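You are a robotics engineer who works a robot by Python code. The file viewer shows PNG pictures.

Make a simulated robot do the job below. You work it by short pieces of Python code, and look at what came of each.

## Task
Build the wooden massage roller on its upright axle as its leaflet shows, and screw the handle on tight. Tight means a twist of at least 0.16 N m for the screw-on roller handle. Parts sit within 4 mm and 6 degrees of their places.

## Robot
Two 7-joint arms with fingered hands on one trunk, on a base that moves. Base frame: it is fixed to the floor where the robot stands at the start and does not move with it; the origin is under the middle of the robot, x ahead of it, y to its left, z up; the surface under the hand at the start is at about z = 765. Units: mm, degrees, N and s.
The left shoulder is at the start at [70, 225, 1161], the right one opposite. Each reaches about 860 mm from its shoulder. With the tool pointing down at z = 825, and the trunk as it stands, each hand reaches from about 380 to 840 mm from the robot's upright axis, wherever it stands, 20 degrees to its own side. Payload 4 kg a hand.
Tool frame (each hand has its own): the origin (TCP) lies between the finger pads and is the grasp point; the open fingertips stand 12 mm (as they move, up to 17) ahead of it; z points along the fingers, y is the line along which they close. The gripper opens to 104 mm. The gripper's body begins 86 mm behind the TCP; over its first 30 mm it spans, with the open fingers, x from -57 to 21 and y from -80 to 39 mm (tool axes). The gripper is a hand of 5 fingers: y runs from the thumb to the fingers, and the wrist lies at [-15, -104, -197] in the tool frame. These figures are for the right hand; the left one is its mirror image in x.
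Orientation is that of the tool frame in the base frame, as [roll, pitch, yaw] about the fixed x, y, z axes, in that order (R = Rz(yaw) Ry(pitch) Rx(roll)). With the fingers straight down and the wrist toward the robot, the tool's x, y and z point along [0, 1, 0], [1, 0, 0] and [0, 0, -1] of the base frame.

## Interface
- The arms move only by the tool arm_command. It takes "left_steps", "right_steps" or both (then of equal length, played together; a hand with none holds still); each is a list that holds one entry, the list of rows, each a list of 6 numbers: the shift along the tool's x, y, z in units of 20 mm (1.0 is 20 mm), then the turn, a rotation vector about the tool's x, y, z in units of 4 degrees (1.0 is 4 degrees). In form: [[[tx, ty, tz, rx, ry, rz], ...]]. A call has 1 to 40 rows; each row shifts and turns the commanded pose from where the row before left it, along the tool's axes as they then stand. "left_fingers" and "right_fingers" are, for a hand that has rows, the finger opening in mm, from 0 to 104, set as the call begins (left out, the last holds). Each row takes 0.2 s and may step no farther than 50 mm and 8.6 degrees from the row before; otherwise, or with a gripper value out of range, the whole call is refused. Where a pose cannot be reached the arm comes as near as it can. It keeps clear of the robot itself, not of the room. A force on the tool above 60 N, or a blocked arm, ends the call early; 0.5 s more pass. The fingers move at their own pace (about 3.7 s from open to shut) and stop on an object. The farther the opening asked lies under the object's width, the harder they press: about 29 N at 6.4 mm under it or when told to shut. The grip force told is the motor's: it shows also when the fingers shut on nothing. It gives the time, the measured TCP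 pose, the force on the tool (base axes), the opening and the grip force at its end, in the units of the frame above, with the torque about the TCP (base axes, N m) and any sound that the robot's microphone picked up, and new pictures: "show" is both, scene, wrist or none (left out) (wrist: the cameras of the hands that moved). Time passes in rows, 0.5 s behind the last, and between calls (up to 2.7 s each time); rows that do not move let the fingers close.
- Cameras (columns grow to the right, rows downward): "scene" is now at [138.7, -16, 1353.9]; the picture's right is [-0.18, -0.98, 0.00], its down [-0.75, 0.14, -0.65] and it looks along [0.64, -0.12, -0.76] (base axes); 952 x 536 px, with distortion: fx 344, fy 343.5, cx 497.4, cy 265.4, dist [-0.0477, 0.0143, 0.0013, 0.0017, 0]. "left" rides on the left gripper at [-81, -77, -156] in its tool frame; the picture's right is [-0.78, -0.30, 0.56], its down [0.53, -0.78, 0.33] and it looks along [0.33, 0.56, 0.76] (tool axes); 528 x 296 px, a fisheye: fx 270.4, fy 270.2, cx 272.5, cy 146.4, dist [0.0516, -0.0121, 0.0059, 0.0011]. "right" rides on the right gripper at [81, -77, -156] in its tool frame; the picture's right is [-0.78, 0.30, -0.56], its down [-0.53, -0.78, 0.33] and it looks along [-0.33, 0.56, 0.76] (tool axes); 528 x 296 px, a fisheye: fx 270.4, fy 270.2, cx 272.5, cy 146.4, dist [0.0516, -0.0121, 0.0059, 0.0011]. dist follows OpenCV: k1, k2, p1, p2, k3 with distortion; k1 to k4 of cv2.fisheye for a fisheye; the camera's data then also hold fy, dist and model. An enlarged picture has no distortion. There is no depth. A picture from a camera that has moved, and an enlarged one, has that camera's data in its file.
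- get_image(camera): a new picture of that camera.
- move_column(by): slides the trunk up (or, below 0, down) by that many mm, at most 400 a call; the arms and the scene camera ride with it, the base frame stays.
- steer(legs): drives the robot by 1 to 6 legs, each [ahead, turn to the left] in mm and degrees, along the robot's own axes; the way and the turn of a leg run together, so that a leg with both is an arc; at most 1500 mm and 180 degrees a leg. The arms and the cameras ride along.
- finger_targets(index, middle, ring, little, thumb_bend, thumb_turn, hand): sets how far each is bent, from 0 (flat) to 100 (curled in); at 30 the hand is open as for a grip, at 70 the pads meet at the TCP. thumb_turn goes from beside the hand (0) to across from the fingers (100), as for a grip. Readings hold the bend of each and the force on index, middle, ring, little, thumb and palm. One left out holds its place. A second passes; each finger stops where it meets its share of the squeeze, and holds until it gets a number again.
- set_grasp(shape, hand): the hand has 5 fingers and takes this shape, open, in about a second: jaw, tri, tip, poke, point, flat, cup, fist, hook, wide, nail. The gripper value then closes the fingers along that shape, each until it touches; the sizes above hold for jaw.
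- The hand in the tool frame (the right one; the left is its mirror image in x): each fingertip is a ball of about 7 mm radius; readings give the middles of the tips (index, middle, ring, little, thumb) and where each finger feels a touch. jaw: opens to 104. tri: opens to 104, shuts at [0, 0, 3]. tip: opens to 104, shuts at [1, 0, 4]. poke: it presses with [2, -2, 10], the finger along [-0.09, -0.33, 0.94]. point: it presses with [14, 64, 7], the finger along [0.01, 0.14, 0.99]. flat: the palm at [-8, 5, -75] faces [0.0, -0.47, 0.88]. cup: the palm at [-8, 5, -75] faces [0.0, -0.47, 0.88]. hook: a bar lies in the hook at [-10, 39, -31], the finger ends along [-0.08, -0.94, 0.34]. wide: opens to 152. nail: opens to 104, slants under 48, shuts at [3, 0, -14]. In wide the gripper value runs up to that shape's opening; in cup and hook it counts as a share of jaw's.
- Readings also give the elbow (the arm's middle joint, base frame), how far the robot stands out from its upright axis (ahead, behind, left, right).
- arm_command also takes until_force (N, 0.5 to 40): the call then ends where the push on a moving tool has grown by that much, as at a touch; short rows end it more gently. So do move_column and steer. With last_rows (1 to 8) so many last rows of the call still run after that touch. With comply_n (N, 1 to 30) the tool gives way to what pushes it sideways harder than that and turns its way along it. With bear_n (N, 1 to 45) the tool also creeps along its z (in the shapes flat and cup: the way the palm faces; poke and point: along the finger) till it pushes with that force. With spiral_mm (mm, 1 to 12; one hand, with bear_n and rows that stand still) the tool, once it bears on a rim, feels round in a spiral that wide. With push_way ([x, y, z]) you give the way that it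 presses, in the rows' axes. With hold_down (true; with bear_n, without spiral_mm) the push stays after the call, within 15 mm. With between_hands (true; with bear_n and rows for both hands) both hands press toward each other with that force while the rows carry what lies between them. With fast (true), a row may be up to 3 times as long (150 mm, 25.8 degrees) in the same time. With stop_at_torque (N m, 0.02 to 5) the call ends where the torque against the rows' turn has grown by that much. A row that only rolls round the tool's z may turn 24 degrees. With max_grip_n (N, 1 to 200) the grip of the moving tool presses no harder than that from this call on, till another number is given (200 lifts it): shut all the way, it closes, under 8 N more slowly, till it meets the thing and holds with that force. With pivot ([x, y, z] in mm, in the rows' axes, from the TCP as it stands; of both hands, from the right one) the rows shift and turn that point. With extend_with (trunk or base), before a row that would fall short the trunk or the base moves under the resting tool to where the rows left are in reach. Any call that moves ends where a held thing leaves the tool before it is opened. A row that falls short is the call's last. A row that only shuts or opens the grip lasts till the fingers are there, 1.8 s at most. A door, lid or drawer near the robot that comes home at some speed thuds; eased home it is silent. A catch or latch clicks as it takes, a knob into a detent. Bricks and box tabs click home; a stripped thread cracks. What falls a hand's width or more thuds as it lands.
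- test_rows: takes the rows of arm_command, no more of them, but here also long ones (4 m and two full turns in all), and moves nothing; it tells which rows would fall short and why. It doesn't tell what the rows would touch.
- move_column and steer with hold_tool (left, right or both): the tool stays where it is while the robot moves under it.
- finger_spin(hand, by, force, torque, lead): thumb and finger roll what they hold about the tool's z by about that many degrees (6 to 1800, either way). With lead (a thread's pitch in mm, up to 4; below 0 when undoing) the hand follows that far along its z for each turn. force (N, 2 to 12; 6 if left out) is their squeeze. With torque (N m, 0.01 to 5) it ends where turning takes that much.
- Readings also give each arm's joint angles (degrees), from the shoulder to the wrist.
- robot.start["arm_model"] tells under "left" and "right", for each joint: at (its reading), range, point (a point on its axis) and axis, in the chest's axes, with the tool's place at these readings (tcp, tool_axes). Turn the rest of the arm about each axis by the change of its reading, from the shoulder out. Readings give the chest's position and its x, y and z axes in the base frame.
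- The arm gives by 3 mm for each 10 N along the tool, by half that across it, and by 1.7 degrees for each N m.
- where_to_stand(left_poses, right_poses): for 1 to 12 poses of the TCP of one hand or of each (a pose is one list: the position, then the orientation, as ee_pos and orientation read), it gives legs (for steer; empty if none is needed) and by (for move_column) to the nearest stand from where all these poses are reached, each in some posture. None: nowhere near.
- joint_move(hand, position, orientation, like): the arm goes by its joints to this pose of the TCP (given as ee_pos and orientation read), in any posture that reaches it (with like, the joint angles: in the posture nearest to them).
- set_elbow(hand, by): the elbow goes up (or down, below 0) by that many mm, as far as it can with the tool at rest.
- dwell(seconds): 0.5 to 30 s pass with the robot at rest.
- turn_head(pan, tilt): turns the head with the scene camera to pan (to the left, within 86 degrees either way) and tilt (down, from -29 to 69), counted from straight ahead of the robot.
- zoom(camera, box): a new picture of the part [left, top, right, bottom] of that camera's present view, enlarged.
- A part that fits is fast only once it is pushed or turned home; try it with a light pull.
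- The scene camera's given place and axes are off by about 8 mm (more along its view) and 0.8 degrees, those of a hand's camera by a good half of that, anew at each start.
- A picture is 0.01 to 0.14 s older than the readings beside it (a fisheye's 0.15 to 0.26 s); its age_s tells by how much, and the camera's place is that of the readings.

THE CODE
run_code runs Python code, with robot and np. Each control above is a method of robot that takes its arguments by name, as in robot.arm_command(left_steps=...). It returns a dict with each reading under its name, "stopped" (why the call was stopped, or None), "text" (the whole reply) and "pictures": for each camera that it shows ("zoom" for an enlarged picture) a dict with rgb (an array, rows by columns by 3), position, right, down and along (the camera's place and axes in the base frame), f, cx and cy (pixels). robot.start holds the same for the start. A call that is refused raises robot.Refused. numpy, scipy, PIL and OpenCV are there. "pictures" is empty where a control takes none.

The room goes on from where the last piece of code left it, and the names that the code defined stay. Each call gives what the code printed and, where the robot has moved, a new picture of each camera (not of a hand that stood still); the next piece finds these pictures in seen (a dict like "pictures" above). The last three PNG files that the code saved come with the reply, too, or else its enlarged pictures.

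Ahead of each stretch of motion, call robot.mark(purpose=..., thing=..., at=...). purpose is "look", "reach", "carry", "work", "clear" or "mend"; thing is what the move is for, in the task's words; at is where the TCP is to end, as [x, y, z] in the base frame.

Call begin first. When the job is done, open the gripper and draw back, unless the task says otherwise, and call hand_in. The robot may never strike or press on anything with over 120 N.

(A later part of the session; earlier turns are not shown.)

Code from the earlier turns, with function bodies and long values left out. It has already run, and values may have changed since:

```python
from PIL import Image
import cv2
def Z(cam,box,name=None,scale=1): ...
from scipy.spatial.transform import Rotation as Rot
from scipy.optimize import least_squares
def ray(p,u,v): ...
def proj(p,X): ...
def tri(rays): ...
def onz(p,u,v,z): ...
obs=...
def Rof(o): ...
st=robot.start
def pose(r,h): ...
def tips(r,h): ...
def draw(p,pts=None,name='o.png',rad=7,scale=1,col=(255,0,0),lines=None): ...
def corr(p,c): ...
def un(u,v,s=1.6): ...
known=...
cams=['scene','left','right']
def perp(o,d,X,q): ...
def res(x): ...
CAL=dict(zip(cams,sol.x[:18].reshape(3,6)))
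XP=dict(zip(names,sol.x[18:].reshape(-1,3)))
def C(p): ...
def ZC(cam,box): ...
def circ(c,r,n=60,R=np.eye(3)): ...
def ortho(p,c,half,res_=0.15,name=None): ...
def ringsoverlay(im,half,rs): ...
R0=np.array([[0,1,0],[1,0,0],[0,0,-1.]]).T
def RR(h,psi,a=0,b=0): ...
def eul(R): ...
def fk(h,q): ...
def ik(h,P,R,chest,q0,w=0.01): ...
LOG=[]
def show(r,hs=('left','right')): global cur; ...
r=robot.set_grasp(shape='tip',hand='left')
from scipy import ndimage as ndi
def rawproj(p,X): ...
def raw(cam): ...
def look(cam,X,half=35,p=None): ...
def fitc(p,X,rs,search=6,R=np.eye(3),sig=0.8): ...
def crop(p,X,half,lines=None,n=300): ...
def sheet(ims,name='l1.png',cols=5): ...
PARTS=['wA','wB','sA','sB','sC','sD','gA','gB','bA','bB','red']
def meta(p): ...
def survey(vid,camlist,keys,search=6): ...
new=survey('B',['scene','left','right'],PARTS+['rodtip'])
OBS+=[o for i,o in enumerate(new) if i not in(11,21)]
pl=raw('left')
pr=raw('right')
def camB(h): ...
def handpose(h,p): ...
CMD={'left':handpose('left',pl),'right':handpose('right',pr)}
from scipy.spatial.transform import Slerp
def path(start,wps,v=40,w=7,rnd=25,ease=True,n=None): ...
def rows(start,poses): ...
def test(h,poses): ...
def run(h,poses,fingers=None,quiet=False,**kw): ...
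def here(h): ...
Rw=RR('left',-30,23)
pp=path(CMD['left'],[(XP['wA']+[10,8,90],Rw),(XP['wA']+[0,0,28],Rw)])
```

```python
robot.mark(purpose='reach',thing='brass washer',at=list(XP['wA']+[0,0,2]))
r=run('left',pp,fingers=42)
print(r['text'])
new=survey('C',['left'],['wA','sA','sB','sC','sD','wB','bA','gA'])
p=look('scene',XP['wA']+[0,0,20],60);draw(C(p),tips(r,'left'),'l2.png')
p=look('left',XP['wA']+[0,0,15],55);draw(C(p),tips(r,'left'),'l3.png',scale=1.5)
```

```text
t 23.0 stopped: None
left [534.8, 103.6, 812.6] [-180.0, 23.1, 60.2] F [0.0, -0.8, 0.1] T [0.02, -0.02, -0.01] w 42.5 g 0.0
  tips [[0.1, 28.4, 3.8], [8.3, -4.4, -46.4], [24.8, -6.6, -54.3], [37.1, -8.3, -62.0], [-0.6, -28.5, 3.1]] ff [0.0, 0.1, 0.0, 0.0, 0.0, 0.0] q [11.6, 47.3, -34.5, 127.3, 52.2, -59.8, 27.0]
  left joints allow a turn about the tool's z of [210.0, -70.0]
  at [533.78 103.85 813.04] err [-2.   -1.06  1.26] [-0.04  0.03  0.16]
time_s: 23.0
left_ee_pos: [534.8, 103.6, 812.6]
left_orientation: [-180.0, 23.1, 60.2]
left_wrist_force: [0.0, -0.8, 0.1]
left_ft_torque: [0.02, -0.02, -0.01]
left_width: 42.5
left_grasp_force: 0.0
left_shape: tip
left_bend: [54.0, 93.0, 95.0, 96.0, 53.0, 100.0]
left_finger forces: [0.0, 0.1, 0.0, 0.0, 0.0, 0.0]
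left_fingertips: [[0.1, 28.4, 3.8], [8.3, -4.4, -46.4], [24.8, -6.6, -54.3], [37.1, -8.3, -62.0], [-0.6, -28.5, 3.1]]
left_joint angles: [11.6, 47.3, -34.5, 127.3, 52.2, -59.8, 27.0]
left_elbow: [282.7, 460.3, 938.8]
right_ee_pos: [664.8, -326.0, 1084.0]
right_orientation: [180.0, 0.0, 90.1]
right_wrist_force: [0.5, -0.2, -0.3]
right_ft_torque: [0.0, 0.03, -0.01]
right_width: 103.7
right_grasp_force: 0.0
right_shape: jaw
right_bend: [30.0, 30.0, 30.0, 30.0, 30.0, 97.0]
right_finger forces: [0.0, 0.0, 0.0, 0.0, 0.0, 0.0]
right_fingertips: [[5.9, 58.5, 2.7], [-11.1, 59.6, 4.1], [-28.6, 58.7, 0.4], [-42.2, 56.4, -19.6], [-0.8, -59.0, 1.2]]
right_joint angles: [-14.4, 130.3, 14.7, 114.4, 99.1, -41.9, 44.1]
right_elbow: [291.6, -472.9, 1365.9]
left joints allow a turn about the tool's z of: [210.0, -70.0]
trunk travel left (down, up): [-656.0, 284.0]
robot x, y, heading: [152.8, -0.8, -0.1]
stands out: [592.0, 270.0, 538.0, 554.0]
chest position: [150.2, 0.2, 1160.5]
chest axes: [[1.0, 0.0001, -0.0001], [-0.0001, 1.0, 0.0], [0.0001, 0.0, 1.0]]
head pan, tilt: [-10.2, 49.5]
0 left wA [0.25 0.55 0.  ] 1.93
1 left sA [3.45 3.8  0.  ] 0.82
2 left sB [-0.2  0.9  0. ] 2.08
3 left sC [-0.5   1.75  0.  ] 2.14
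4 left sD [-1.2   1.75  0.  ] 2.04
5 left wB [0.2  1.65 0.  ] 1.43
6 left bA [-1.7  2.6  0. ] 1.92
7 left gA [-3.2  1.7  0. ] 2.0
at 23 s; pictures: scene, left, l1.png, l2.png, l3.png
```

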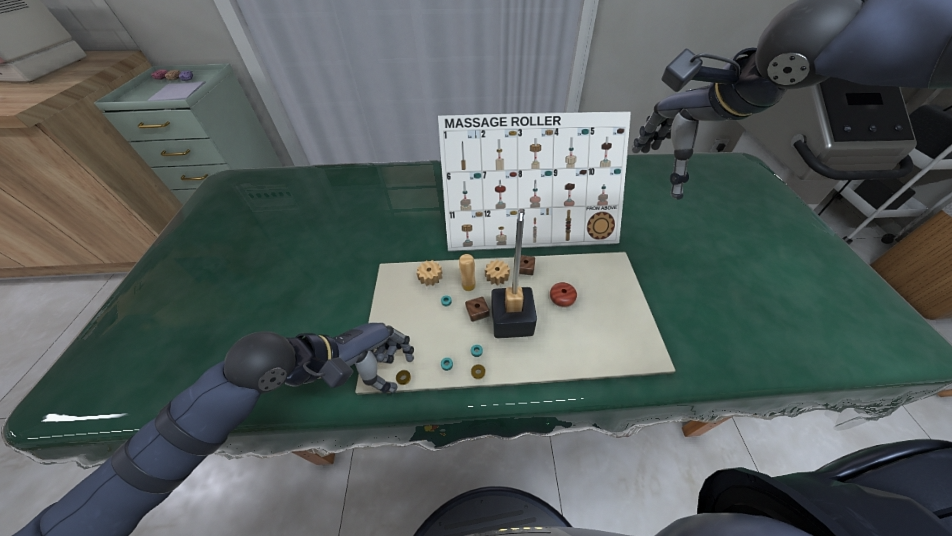

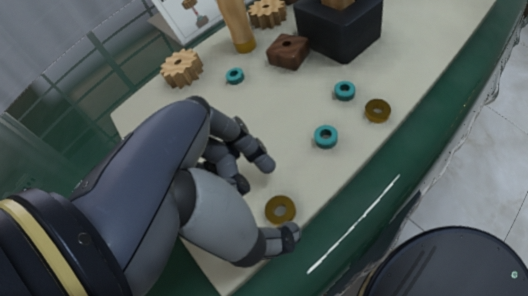

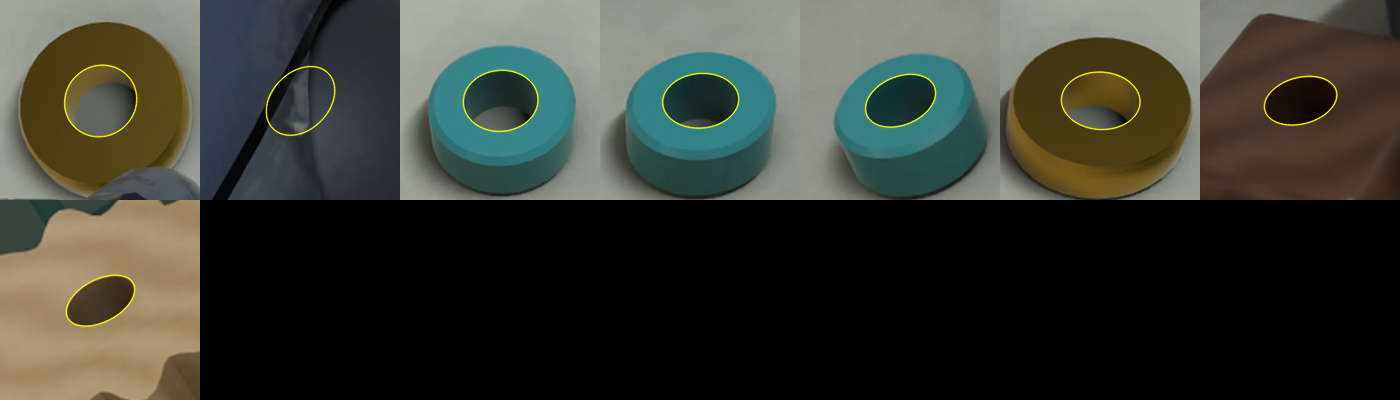

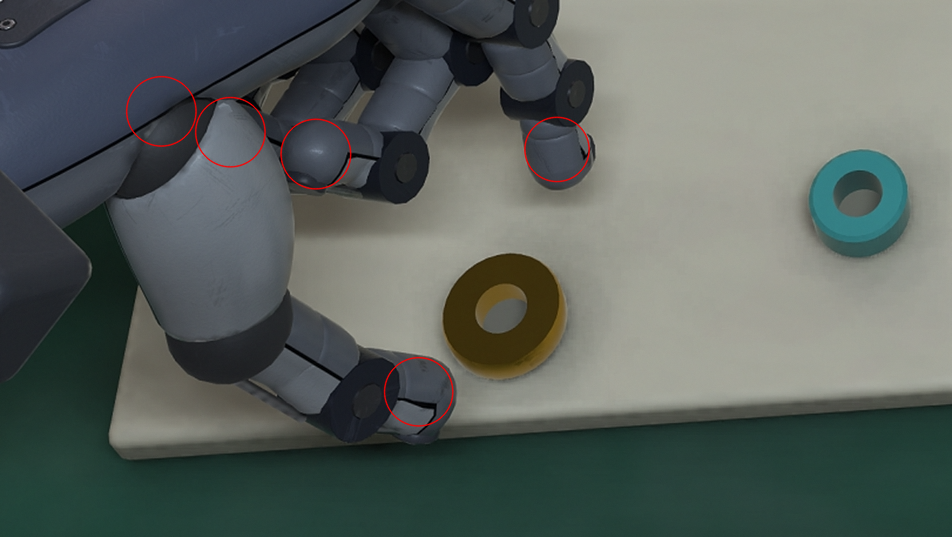

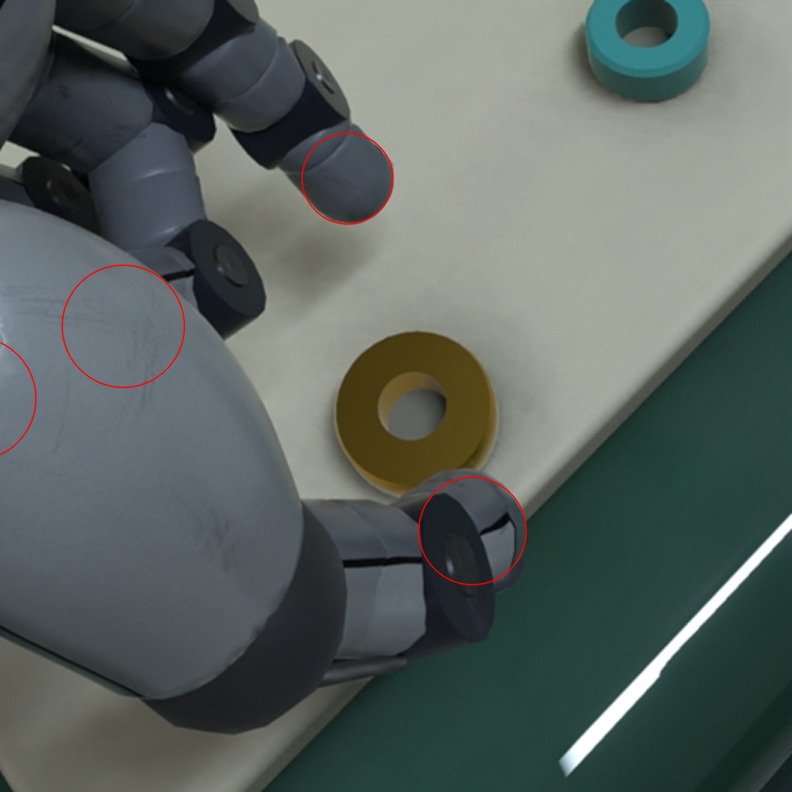

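```python
OBS+=[o for i,o in enumerate(new) if i not in(1,)]
for k in obs:
    for p_,u,v in obs[k]:
        if k in PARTS:
            c,uv,sc=fitc(p_,XP[k],[5.5],2.5)
            if np.hypot(uv[0]-u,uv[1]-v)<2: u,v=uv
        OBS.append(('A'+p_['cam'],k,meta(p_),u,v))
KN=[('A'+p_['cam'],meta(p_),u,v,X,1.5) for p_,u,v,X in known]
KN.append(('Cleft',meta(p),*un(351,181,1.5),tips(r,'left')[0],0.7))
ps=look('scene',XP['wA']+[0,0,20],60)
KN+= [('Cscene',meta(ps),559,158,tips(r,'left')[0],0.9),('Cscene',meta(ps),318,153,tips(r,'left')[1],0.9)]
pt=look('scene',XP['rodtip'],25);c,uv,sc=fitc(pt,XP['rodtip'],[3],1.5);print(c);OBS.append(('Cscene','rodtip',meta(pt),*uv))
sheet([crop(pt,c,12,[circ(c,3)],400)],'l2.png')
OBS+=survey('C',['scene'],PARTS,3)
def BA(verbose=True):
    global CAL,VW
    nm=sorted({o[1] for o in OBS});vs=sorted({o[0] for o in OBS}|{o[0] for o in KN})
    def unpack(x): return dict(zip(cams,x[:18].reshape(3,6))),dict(zip(vs,x[18:18+6*len(vs)].reshape(-1,6))),dict(zip(nm,x[18+6*len(vs):].reshape(-1,3)))
    ALL=[(o[0],o[2],o[3],o[4]) for o in OBS]+[k[:4] for k in KN]
    pos=np.array([a[1]['position'] for a in ALL]);Bs=np.array([np.stack([a[1]['right'],a[1]['down'],a[1]['along']],1) for a in ALL])
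    d=np.array([[(a[2]-a[1]['cx'])/a[1]['f'],(a[3]-a[1]['cy'])/a[1]['f'],1] for a in ALL]);d/=np.linalg.norm(d,axis=1)[:,None]
    sg=np.array([2 if o[1] in('rodbase','htop','cNR','cNL') else 0.8 if o[1][0] in 'cl' else 0.4 if o[0][0]=='A' else 0.2 for o in OBS]+[k[5] for k in KN])
    def res(x):
        Cc,V,X=unpack(x)
        c=np.array([Cc[a[1]['cam']]+V[a[0]] for a in ALL]);Xs=np.array([X[o[1]] for o in OBS]+[k[4] for k in KN])
        e=np.einsum('nij,ni->nj',Bs,Xs-pos)-c[:,:3];dd=Rot.from_rotvec(np.radians(c[:,3:])).apply(d)
        r=[(np.cross(e,dd)/sg[:,None]).ravel(),Cc['scene']/np.array([6,6,20,.6,.6,.6])]
        for h in('left','right'): r.append(Cc[h]/np.array([3,3,6,.35,.35,.35]))
        for v in vs: r.append(V[v]/(np.array([.3,.3,.3,.04,.04,.04]) if 'scene' in v else np.array([.6,.6,.6,.08,.08,.08])))
        for g in (['sA','sB','sC','sD'],['wA','wB'],['gA','gB','bA','bB','red'],['cFL','cFR','cNR','cNL']):
            zs=np.array([X[k][2] for k in g]);r.append((zs-zs.mean())/0.1)
        r.append((X['rodtip']-X['rodbase'])[:2]/2)
        return np.concatenate(r)
    s=least_squares(res,np.concatenate([CAL[c] for c in cams]+[np.zeros(6*len(vs))]+[XP[k] for k in nm]))
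    CAL,VW,X=unpack(s.x);XP.update(X)
    if verbose:
        print(CAL,s.cost,np.abs(s.fun).max());print(VW)
        for k in PARTS+['rodtip','rodbase','htop']: print(k,XP[k])
BA()
```

```text
[ 624.65 -110.48 1063.97]
0 scene wA [0.2 0.  0. ] 2.12
1 scene wB [ 0.15 -0.25  0.  ] 1.85
2 scene sA [-2.3 -2.5  0. ] 0.25
3 scene sB [-0.1  -0.55  0.  ] 1.75
4 scene sC [-0.05 -0.4   0.  ] 1.77
5 scene sD [ 0.8 -0.2  0. ] 1.81
6 scene gA [ 0.3  -0.15  0.  ] 2.29
7 scene gB [ 0.85 -0.6   0.  ] 2.36
8 scene bA [ 0.2  -0.35  0.  ] 2.21
9 scene bB [ 0.75 -0.65  0.  ] 2.17
10 scene red [ 0.3  -0.55  0.  ] 2.34
{'scene': array([  1.88,  -0.82, -27.85,  -0.16,   0.01,  -0.8 ]), 'left': array([-0.71, -0.09, -1.54,  0.12, -0.15, -0.3 ]), 'right': array([-2.03,  0.56,  3.67,  0.22, -0.56,  0.17])} 77.75291252120289 6.012210012424788
{'Aleft': array([-0.16,  0.14,  0.11, -0.01, -0.03, -0.  ]), 'Aright': array([ 0.45,  0.14, -0.17,  0.04, -0.01, -0.05]), 'Ascene': array([ 0.07,  0.06, -0.  , -0.01,  0.03, -0.03]), 'Bleft': array([ 0.95,  0.2 ,  0.35, -0.04,  0.04, -0.07]), 'Bright': array([-0.53, -0.11,  0.21, -0.03, -0.02,  0.06]), 'Bscene': array([-0.12,  0.04,  0.21,  0.01, -0.  , -0.03]), 'Cleft': array([-0.82, -0.34, -0.47,  0.05, -0.02,  0.06]), 'Cscene': array([ 0.05, -0.11, -0.22,  0.  , -0.02,  0.06])}
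wA [537.06 105.68 782.98]
wB [526.77 -28.07 782.94]
sA [625.91 152.03 784.58]
sB [550.2   26.58 784.66]
sC [567.68 -30.79 784.65]
sD [690.42  17.26 784.67]
gA [765.74  47.87 798.69]
gB [743.76 -99.82 798.68]
bA [655.54 -43.91 798.68]
bB [ 754.29 -166.39  798.66]
red [ 662.44 -226.7   798.68]
rodtip [ 625.13 -111.02 1063.84]
rodbase [ 625.43 -110.97  870.66]
htop [724.03 -34.38 865.57]
at 23 s; pictures: l2.png, l1.png
```

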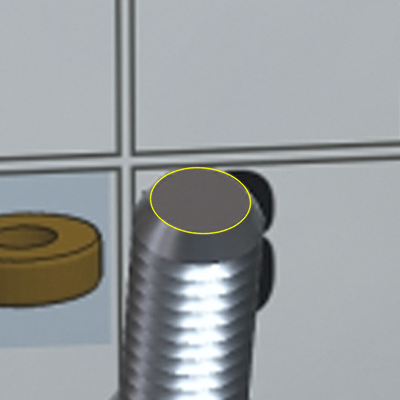

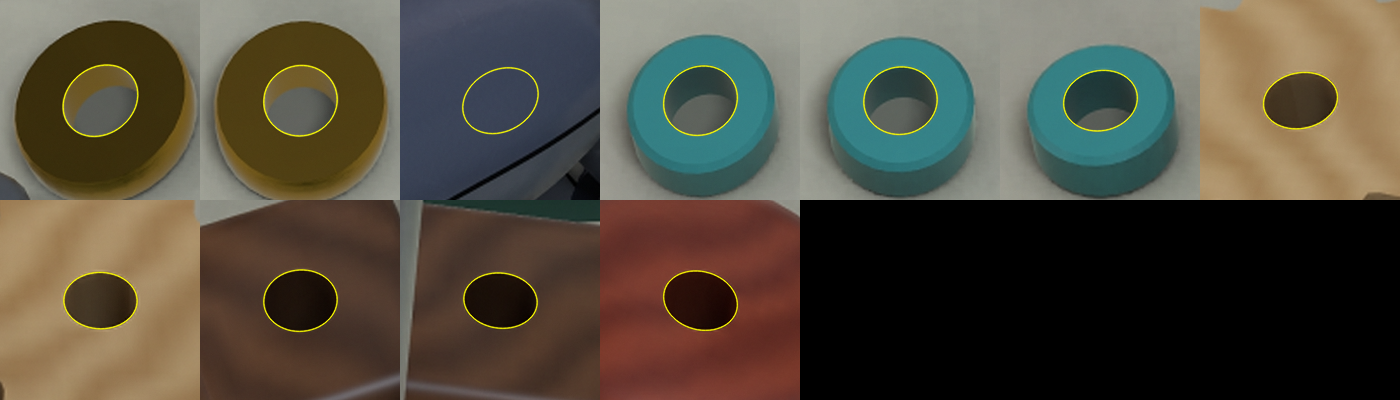

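```python
OBS=[o for o in OBS if not(o[0]=='Cscene' and o[1]=='sA')]
BA()
pl2=raw('left')
for rr,p_ in((st,st['pictures']['left']),(LOG[1],pl),(r,pl2)):
    P,R=pose(rr,'left');print(R.T@(p_['position']-P))
Pt,Rt=handpose('left',corr(pl2,VW['Cleft']));print(Pt,CMD['left'][0])
CMD['left']=((Pt+np.array(r['left_ee_pos'])+CMD['left'][0])/3,CMD['left'][1])
Rw=RR('left',-50,23)
tc=np.array([-0.2,0,3.6])
G=np.r_[XP['wA'][:2],774.8+7]-Rw@tc
print(G)
robot.mark(purpose='reach',thing='brass washer',at=list(G))
pp=path(CMD['left'],[(G+[0,0,5],Rw)],v=10,w=7)
r=run('left',pp,fingers=36)
r=run('left',path(CMD['left'],[(G-[0,0,3],Rw)],v=1.2,ease=False),until_force=1.5)
print(r['text'][:300])
p=look('scene',XP['wA']+[0,0,10],45);draw(C(p),tips(r,'left'),'l2.png')
p=look('left',XP['wA']+[0,0,5],45);draw(C(p),tips(r,'left'),'l3.png',scale=1.5)
```

```text
{'scene': array([  0.8 ,   0.24, -27.62,  -0.06,   0.08,  -0.83]), 'left': array([-0.86, -0.39, -1.85,  0.13, -0.17, -0.26]), 'right': array([-2.22,  0.79,  3.37,  0.27, -0.52,  0.19])} 19.145437127031563 1.4947848046534
{'Aleft': array([-0.16,  0.17,  0.06, -0.02, -0.03, -0.02]), 'Aright': array([ 0.45,  0.18, -0.21,  0.04, -0.01, -0.04]), 'Ascene': array([ 0.08,  0.05, -0.01, -0.02,  0.02, -0.  ]), 'Bleft': array([ 0.79,  0.05,  0.26, -0.02,  0.05, -0.03]), 'Bright': array([-0.53, -0.15,  0.24, -0.02, -0.02,  0.05]), 'Bscene': array([-0.03, -0.04, -0.02,  0.01, -0.01, -0.  ]), 'Cleft': array([-0.66, -0.24, -0.34,  0.05, -0.02,  0.04]), 'Cscene': array([-0.05, -0.01,  0.02,  0.01, -0.01,  0.  ])}
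wA [537.11 105.56 783.18]
wB [526.84 -28.06 783.17]
sA [626.45 152.52 785.03]
sB [550.21  26.61 785.04]
sC [567.68 -30.76 785.03]
sD [690.44  17.23 785.03]
gA [765.75  47.82 799.05]
gB [743.76 -99.8  799.07]
bA [655.52 -43.87 799.05]
bB [ 754.36 -166.34  799.05]
red [ 662.53 -226.6   799.06]
rodtip [ 625.35 -110.5  1063.47]
rodbase [ 625.5  -110.75  870.92]
htop [723.98 -34.31 866.01]
[ -81.3   -78.27 -155.66]
[ -80.46  -78.24 -156.1 ]
[ -81.52  -78.02 -156.24]
[534.36 104.16 813.65] [535.77 104.91 811.78]
[538.33 106.58 785.04]
t 24.4 stopped: None
left [539.2, 105.0, 788.8] [-179.9, 23.0, 40.0] F [-0.2, 0.5, 0.8] T [0.04, 0.01, -0.01] w 34.8 g 0.0
  tips [[-0.6, 25.1, 4.1], [8.3, -4.4, -46.4], [24.8, -6.6, -54.3], [36.2, -8.5, -61.6], [-0.4, -26.0, 3.1]] ff [0.3, 0.0, 0.0, 0.0, 0.8, 0.0] q [20.0, 46.3, -40.1, 115.2, 72.1, -60.9, -1.4]
  left_touch [[4.7, 27.0, 11.5], None, None, None, [6.7, -27.9, 10.5]]
  left joints allow a turn about the tool's z of [180.0, -150.0]
  at [539.92 106.17 789.26] err [ 1.59 -0.4  -0.78] [ 0.03 -0.04  0.1 ]
t 25.4 stopped: stopped in row 3 (left hand): the force on the tool changed by as much as was asked; the commanded pose now lies on the row's line, as far along as the tool got
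left [539.3, 105.0, 788.7] [-179.9, 23.0, 40.2] F [-0.5, 0.5, 0.3] T [0.01, 0.0, -0.04] w 36.1 g 0.1
  tips [[-0.6, 25.1, 4.1], [8.3, -4.4, -46.4], [24.8, -6.6, -54.3], [36.2, -8.5, -61.6], [-0.4, -26.0, 3.1]] ff [0.1, 0.0, 0.0, 0.0, 0.2, 0.0] q [20.0, 46.3, -40.1, 115.2, 72.0, -60.9, -1.2]
  left joints allow a turn about the tool's z of [180.0, -150.0]
  stopped in row 3 (left hand) the force on the tool changed by as much as was asked; the commanded pose now lies on the row's line, as far along as the tool got
  at [540.01 106.19 789.19] err [ 1.68 -0.39  7.16] [ 0.07 -0.    0.2 ]
time_s: 25.4
left_ee_pos: [539.3, 105.0, 788.7]
left_orientation: [-179.9, 23.0, 40.2]
left_wrist_force: [-0.5, 0.5, 0.3]
left_ft_torque: [0.01, 0.0, -0.04]
left_width: 36.1
left_grasp_force: 0.1
left_shape: tip
left_bend: [55.0, 93.0, 95.0, 96.0, 56.0, 100.0]
left_finger forces: [0.1, 0.0, 0.0, 0.0
at 25 s; pictures: scene, left, l2.png, l3.png
```

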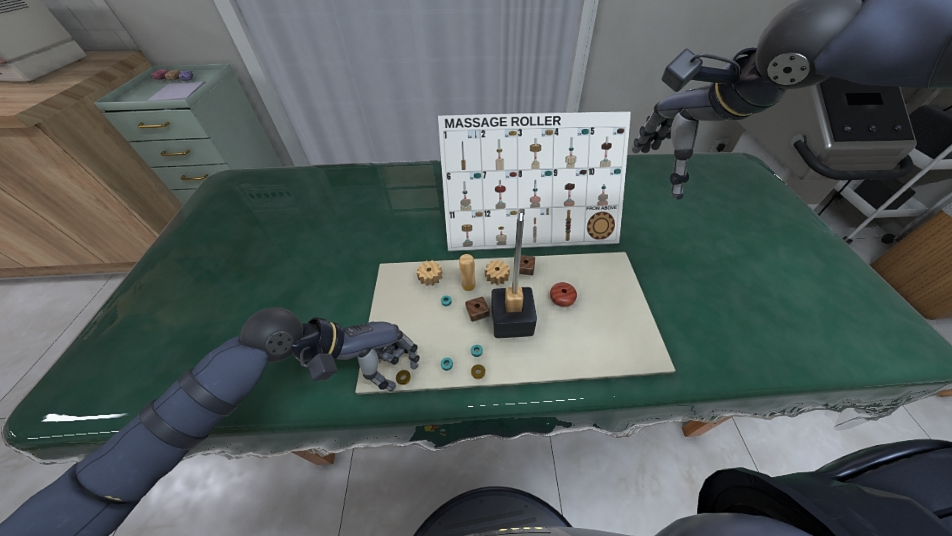

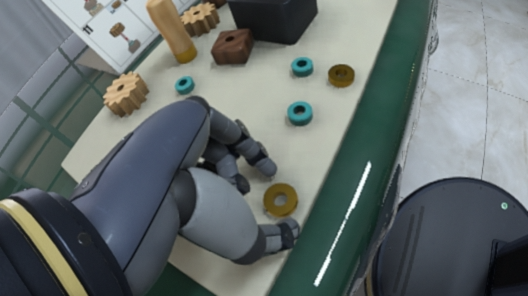

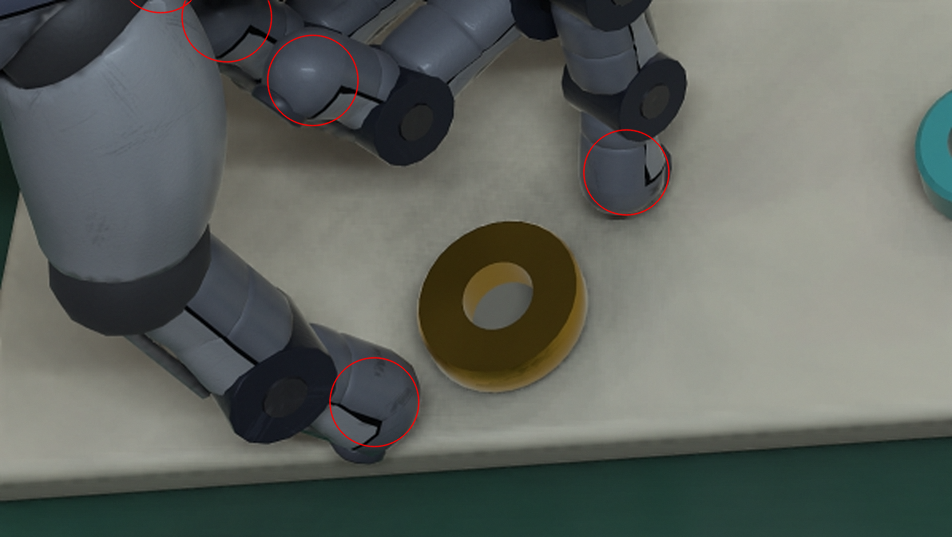

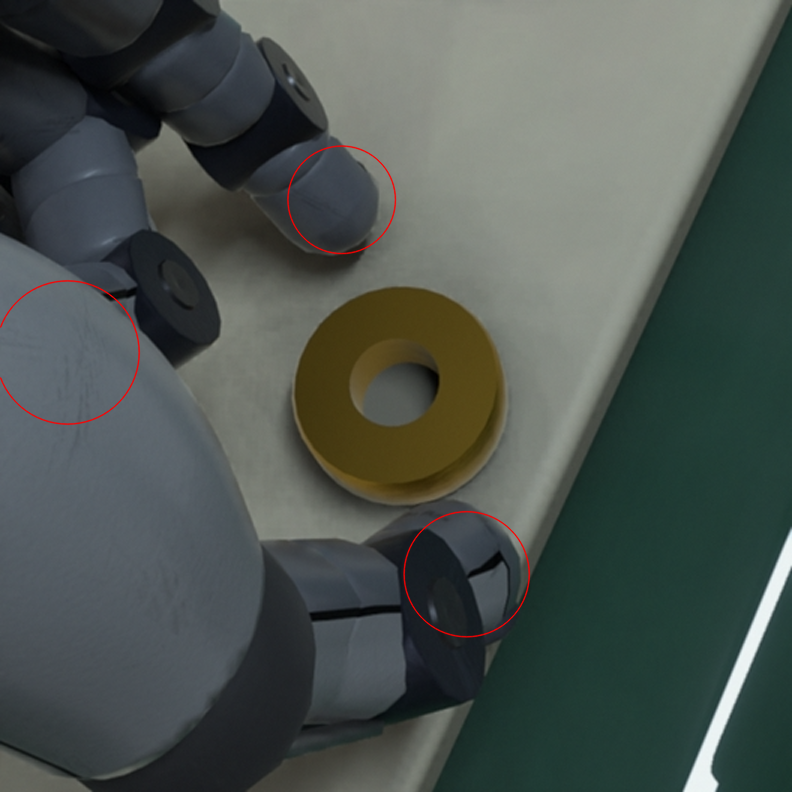

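```python
def camB(h):
    s=-1 if h=='left' else 1
    B=np.array([[-0.7766,0.2966*s,-0.5558*s],[-0.5343*s,-0.7775,0.3316],[-0.3337*s,0.5545,0.7623]]).T
    U,_,Vt=np.linalg.svd(B);return U@Vt,np.array([81.1*s,-77.5,-156])
def sync(h):
    P,R=here(h);CMD[h]=((P+np.array(cur[h+'_ee_pos']))/2,CMD[h][1])
def still(h,n): return [CMD[h]]*n
sync('left')
r=run('left',still('left',4),fingers=0,max_grip_n=6)
p=look('scene',XP['wA']+[0,0,10],45);draw(C(p),tips(r,'left'),'l2.png')
p=look('left',XP['wA']+[0,0,5],45);draw(C(p),tips(r,'left'),'l3.png',scale=1.5)
```

```text
t 27.1 stopped: None
left [539.6, 104.8, 789.0] [-179.9, 23.0, 40.2] F [-0.6, 0.2, 0.8] T [0.0, 0.01, 0.0] w 20.2 g 2.8
  tips [[-1.1, 15.9, 4.2], [8.8, -2.9, -52.5], [25.2, -5.3, -60.5], [36.1, -6.8, -65.2], [-0.1, -19.6, 2.7]] ff [3.5, 0.1, 0.1, 0.0, 2.7, 0.0] q [20.0, 46.3, -40.1, 115.2, 72.0, -60.9, -1.2]
  left_mean force [0.31, -0.16, 1.1]
  left_touch [[0.3, 11.2, 6.2], None, None, None, [-0.1, -14.2, 6.0]]
  right_mean force [-0.02, -0.09, -0.11]
  left joints allow a turn about the tool's z of [180.0, -150.0]
  at [540.77 105.72 789.39] err [0.92 0.28 0.46] [ 0.05 -0.02  0.23]
at 27 s; pictures: scene, left, l2.png, l3.png
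```

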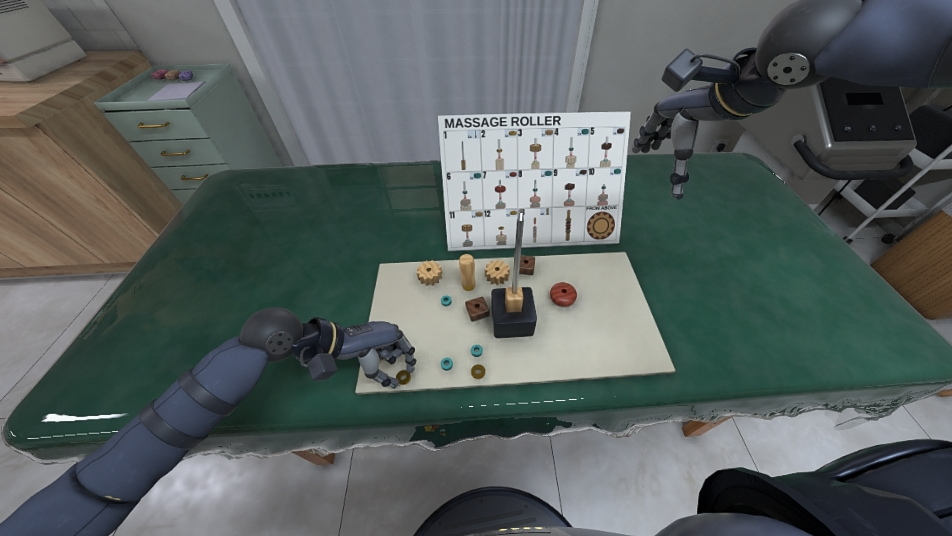

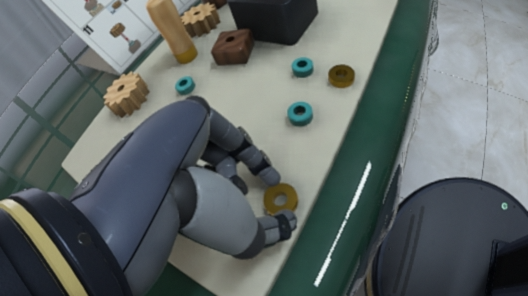

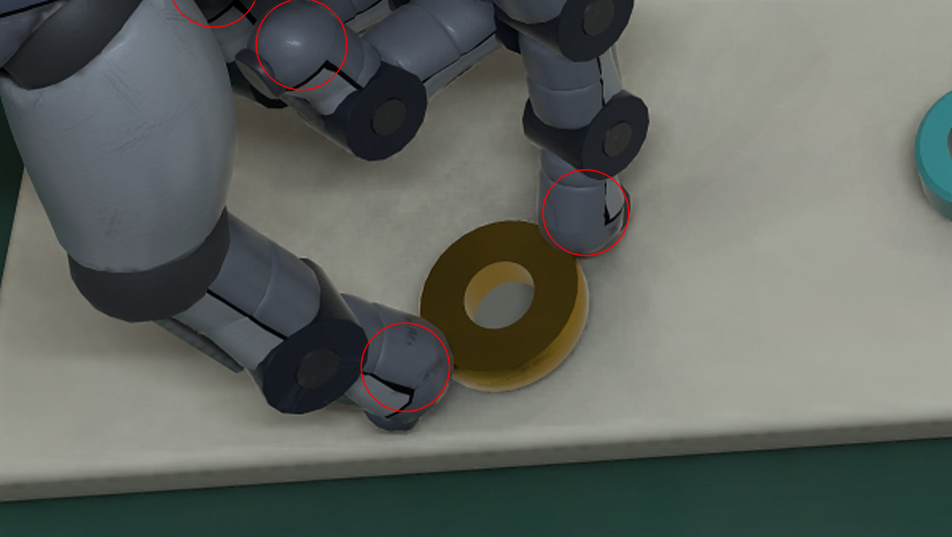

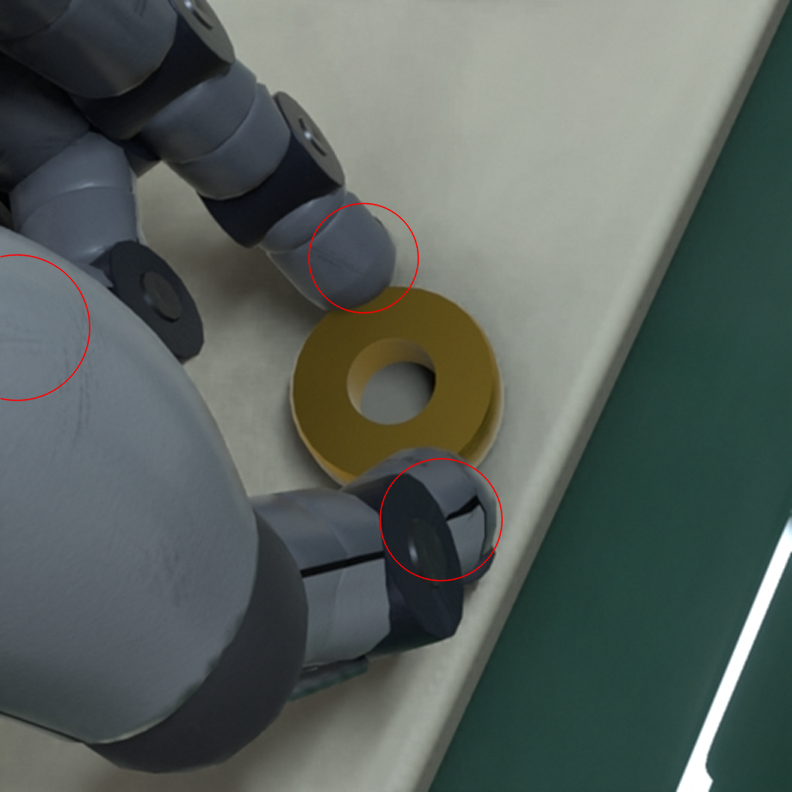

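```python
robot.mark(purpose='carry',thing='brass washer',at=list(XP['rodtip']+[0,0,22]))
P,R=CMD['left']
r=run('left',[(P+[0,0,z],R) for z in (1,3,7,12)])
p=look('scene',XP['wA']+[0,0,20],45);draw(C(p),None,'l2.png')
p=look('left',XP['wA']+[0,0,15],45);draw(C(p),None,'l3.png',scale=1.5)
```

```text
t 28.4 stopped: stopped in row 4 (left hand): the held thing left the tool; the commanded pose is now the measured one
left [539.3, 104.3, 801.1] [-179.9, 23.0, 40.2] F [-0.5, -0.4, 0.1] T [-0.02, -0.01, 0.0] w 11.6 g 0.0
  tips [[-1.3, 11.1, 3.8], [8.5, -3.2, -48.9], [24.9, -7.1, -56.9], [35.9, -8.0, -63.1], [-0.3, -15.9, 3.2]] ff [0.0, 0.0, 0.1, 0.1, 0.0, 0.0] q [20.8, 46.6, -39.7, 116.4, 72.4, -61.9, 0.1]
  left joints allow a turn about the tool's z of [180.0, -150.0]
  stopped in row 4 (left hand) the held thing left the tool; the commanded pose is now the measured one
  at [540.5  104.45 801.6 ] err [ 0.65 -0.98  0.67] [ 0.08 -0.05  0.26]
at 29 s; pictures: scene, left, l2.png, l3.png
```

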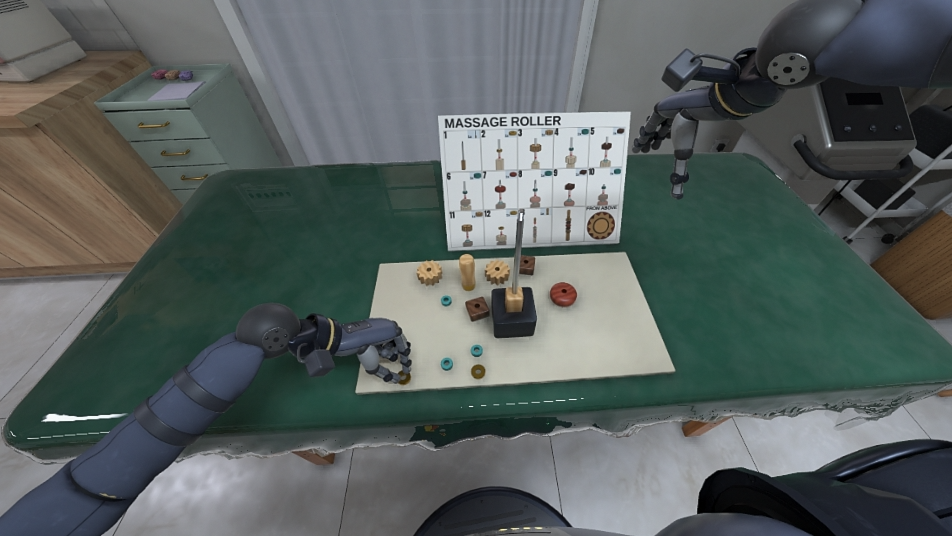

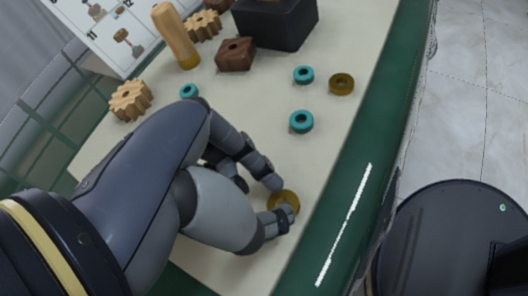

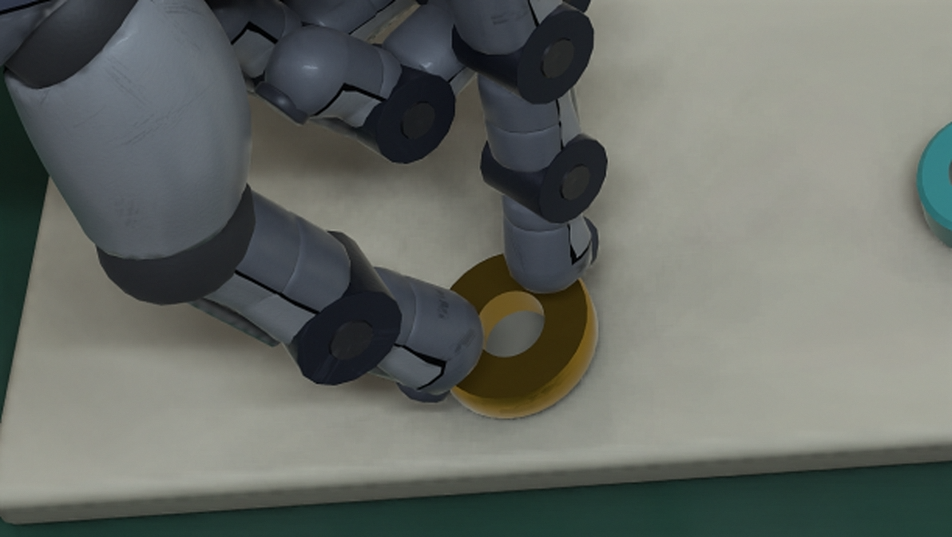

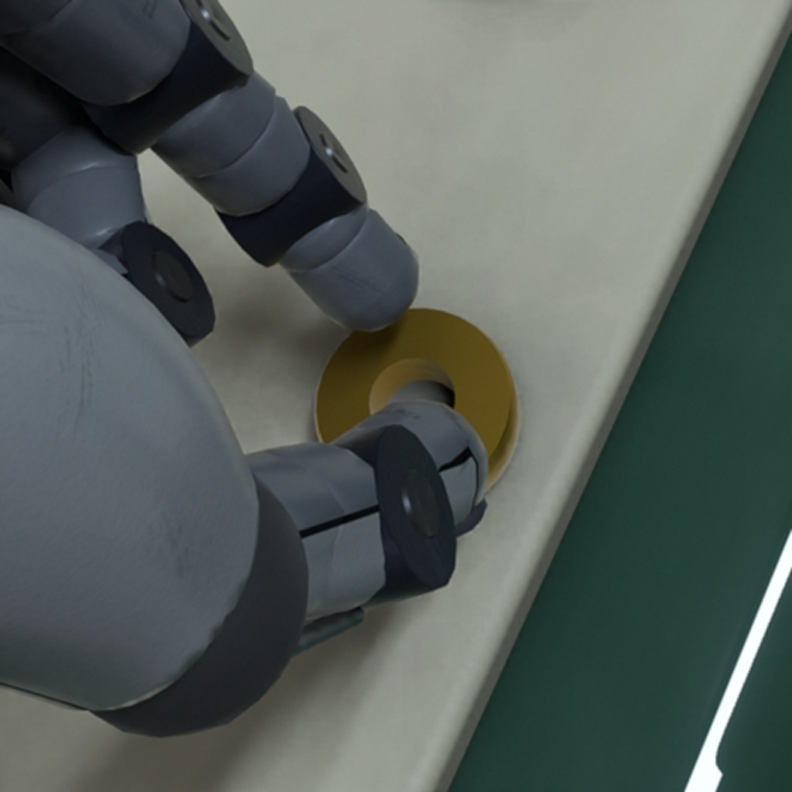

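```python
sync('left')
robot.mark(purpose='mend',thing='brass washer',at=list(XP['wA']+[0,0,8]))
r=robot.set_grasp(shape='nail',hand='left');show(r,'left')
p=look('scene',XP['wA'],25);c1,_,s1=fitc(p,XP['wA'],[5.5,13]);p=look('left',XP['wA'],25);c2,_,s2=fitc(p,XP['wA'],[5.5,13]);print(c1,s1,c2,s2)
W=c1.copy()
Rw=RR('left',-50,10)
r=run('left',path(CMD['left'],[(np.r_[W[:2]+[1.5,1.2],795],Rw)],n=8),fingers=36)
p=look('scene',W+[0,0,20],55);draw(C(p),tips(r,'left'),'l2.png',rad=6)
p=look('left',W+[0,0,15],50);draw(C(p),tips(r,'left'),'l3.png',scale=1.5,rad=6)
```

```text
t 29.5 stopped: None
left [539.4, 104.2, 801.0] [-179.9, 23.0, 40.2] F [-0.8, 0.4, 0.4] T [-0.02, -0.02, -0.03] w 92.9 g 0.0
  tips [[0.4, 54.7, 3.0], [9.0, -2.7, -47.4], [24.7, -7.0, -55.8], [35.5, -8.4, -62.3], [0.6, -57.0, 2.9]] ff [0.0, 0.0, 0.0, 0.0, 0.1, 0.0] q [20.8, 46.6, -39.7, 116.4, 72.4, -61.9, 0.1]
[536.51 105.06 783.18] 1.5042381630023167 [538.51 103.56 783.18] 1.5527176478894276
t 31.9 stopped: None
left [537.1, 108.1, 794.0] [-179.7, 10.0, 40.3] F [0.6, -0.1, 0.0] T [-0.01, 0.02, 0.0] w 35.9 g 0.1
  tips [[-2.4, 24.3, -13.9], [9.7, -4.3, -47.8], [25.2, -7.1, -54.7], [35.5, -8.4, -62.3], [-1.7, -25.5, -15.3]] ff [0.0, 0.1, 0.0, 0.1, 0.0, 0.0] q [19.9, 46.9, -42.6, 123.8, 54.8, -63.0, 6.2]
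  left joints allow a turn about the tool's z of [200.0, -80.0]
  at [537.7  108.1  794.18] err [-0.31  1.85 -0.82] [0.16 0.15 0.25]
at 32 s; pictures: scene, left, l2.png, l3.png
```

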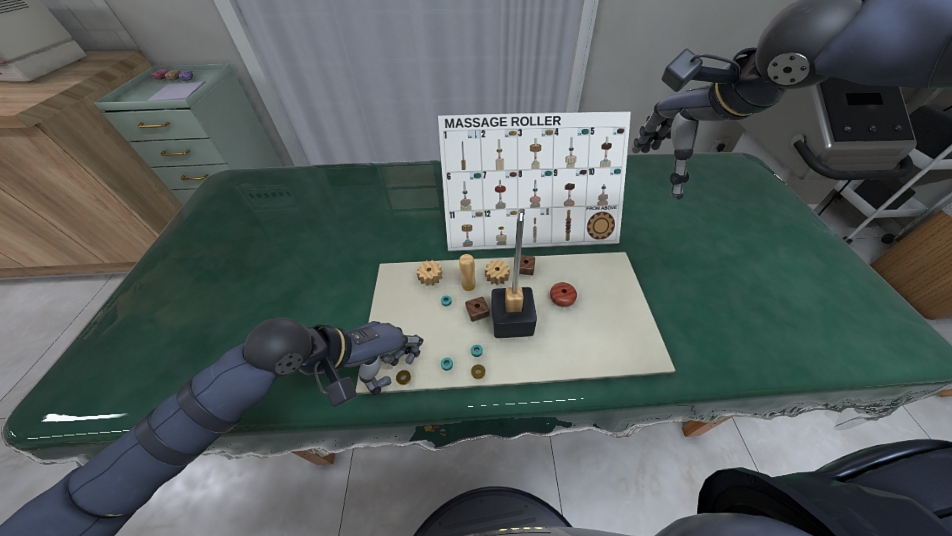

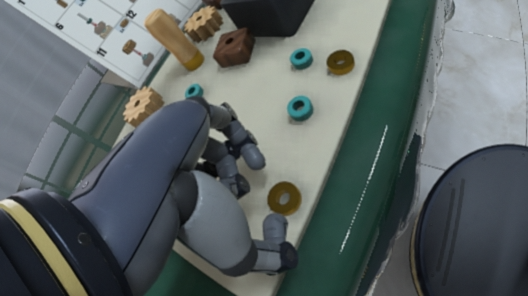

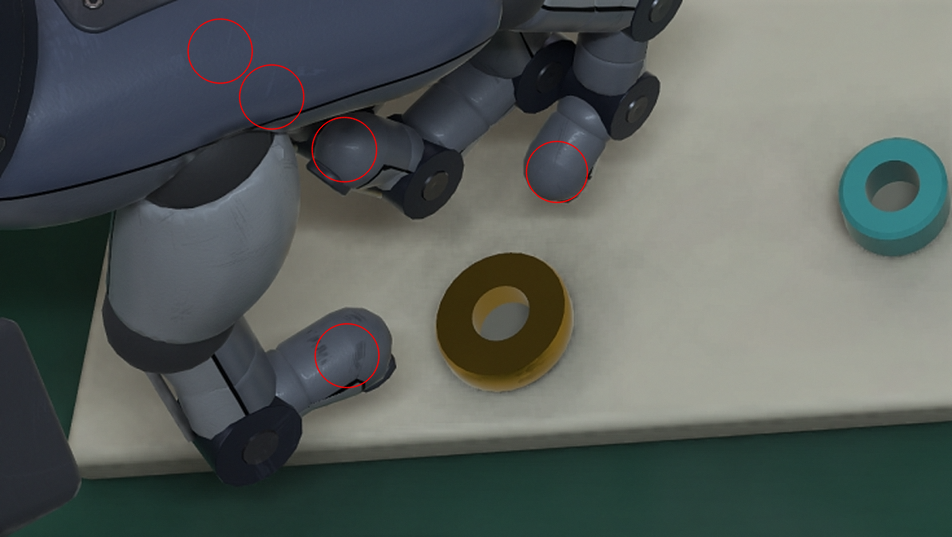

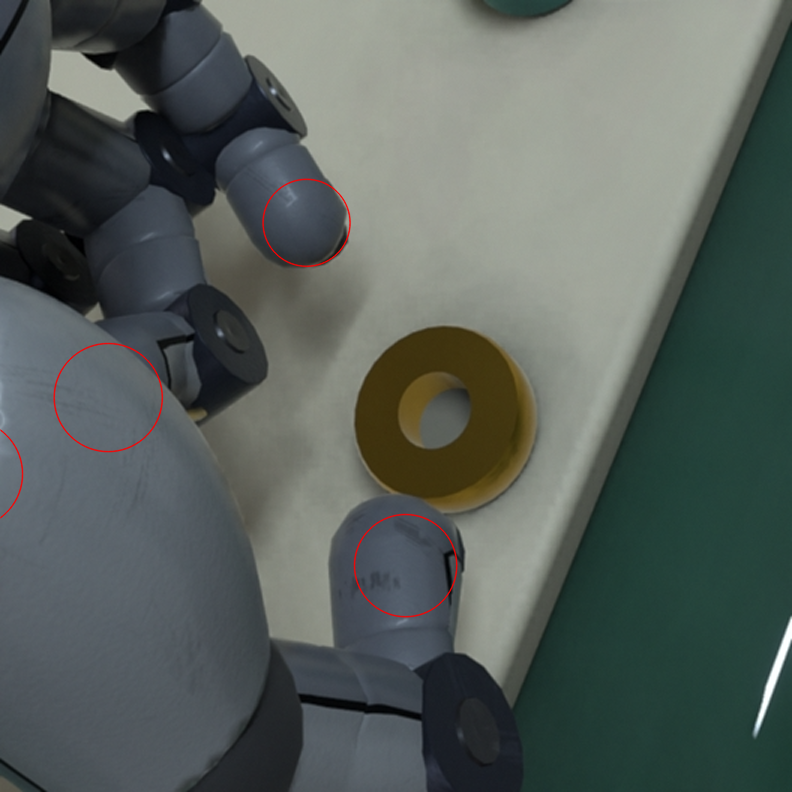

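```python
def hsee(h,X,rs,search=5,half=25,name='l1.png'):
    p=look(h,X,half);c,uv,s=fitc(p,X,rs,search)
    P,R=handpose(h,p);CMD[h]=(P,CMD[h][1])
    sheet([crop(p,c,half,[circ(c,r_) for r_ in rs],400)],name)
    print('seen',c,round(s,2),'in tool',R.T@(c-P));return c
def views(h,X,half=45):
    p=look('scene',X,half);a=crop(p,X,half,None,700)
    p=look(h,X,half);b=crop(p,X,half*.8,None,700);sheet([a,b],'l2.png')
c=hsee('left',W,[5.5,13])
Rw=RR('left',-50,6);tc=np.array([-1.7,-0.3,-14.6])
G=np.r_[c[:2],775.5+7]-Rw@tc;print(G)
r=run('left',path(CMD['left'],[(G+[0,0,12],Rw),(G+[0,0,4.5],Rw)],v=8,rnd=4))
r=run('left',path(CMD['left'],[(G-[0,0,2],Rw)],v=1.5,ease=False),until_force=2)
views('left',W+[0,0,5])
```

```text
seen [537.26 105.81 783.18] 1.41 in tool [ 0.12  1.51 11.14]
[537.58 105.68 767.8 ]
t 33.2 stopped: None
left [537.7, 104.5, 772.8] [-179.7, 6.0, 40.2] F [-0.4, -0.8, -0.5] T [-0.01, -0.04, 0.02] w 36.3 g 0.1
  tips [[-2.4, 24.3, -13.9], [9.7, -4.3, -47.8], [25.2, -7.1, -54.7], [35.5, -8.4, -62.3], [-1.7, -25.5, -15.3]] ff [0.1, 0.1, 0.0, 0.0, 0.1, 0.0] q [17.9, 45.4, -44.9, 123.6, 46.8, -61.6, 6.6]
  left joints allow a turn about the tool's z of [210.0, -100.0]
  at [537.2  105.55 771.92] err [-0.38 -0.13 -0.39] [0.24 0.11 0.32]
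t 34.6 stopped: stopped in row 4 (left hand): the force on the tool changed by as much as was asked; the commanded pose now lies on the row's line, as far along as the tool got
left [538.0, 104.2, 771.0] [-179.8, 6.0, 40.2] F [0.5, 1.3, 1.0] T [-0.02, -0.02, 0.0] w 36.0 g 0.1
  tips [[-2.4, 24.3, -13.9], [9.7, -4.3, -47.8], [25.2, -7.1, -54.7], [35.5, -8.4, -62.3], [-1.4, -25.6, -14.5]] ff [0.8, 0.0, 0.1, 0.1, 0.0, 0.0] q [17.8, 45.3, -45.0, 123.0, 46.7, -61.2, 6.3]
  left_touch [[-5.0, 21.3, -7.0], None, None, None, None]
  left joints allow a turn about the tool's z of [200.0, -100.0]
  stopped in row 4 (left hand) the force on the tool changed by as much as was asked; the commanded pose now lies on the row's line, as far along as the tool got
  at [537.47 105.32 769.53] err [-0.11 -0.36  3.73] [0.21 0.05 0.3 ]
at 35 s; pictures: scene, left, l1.png, l2.png
```

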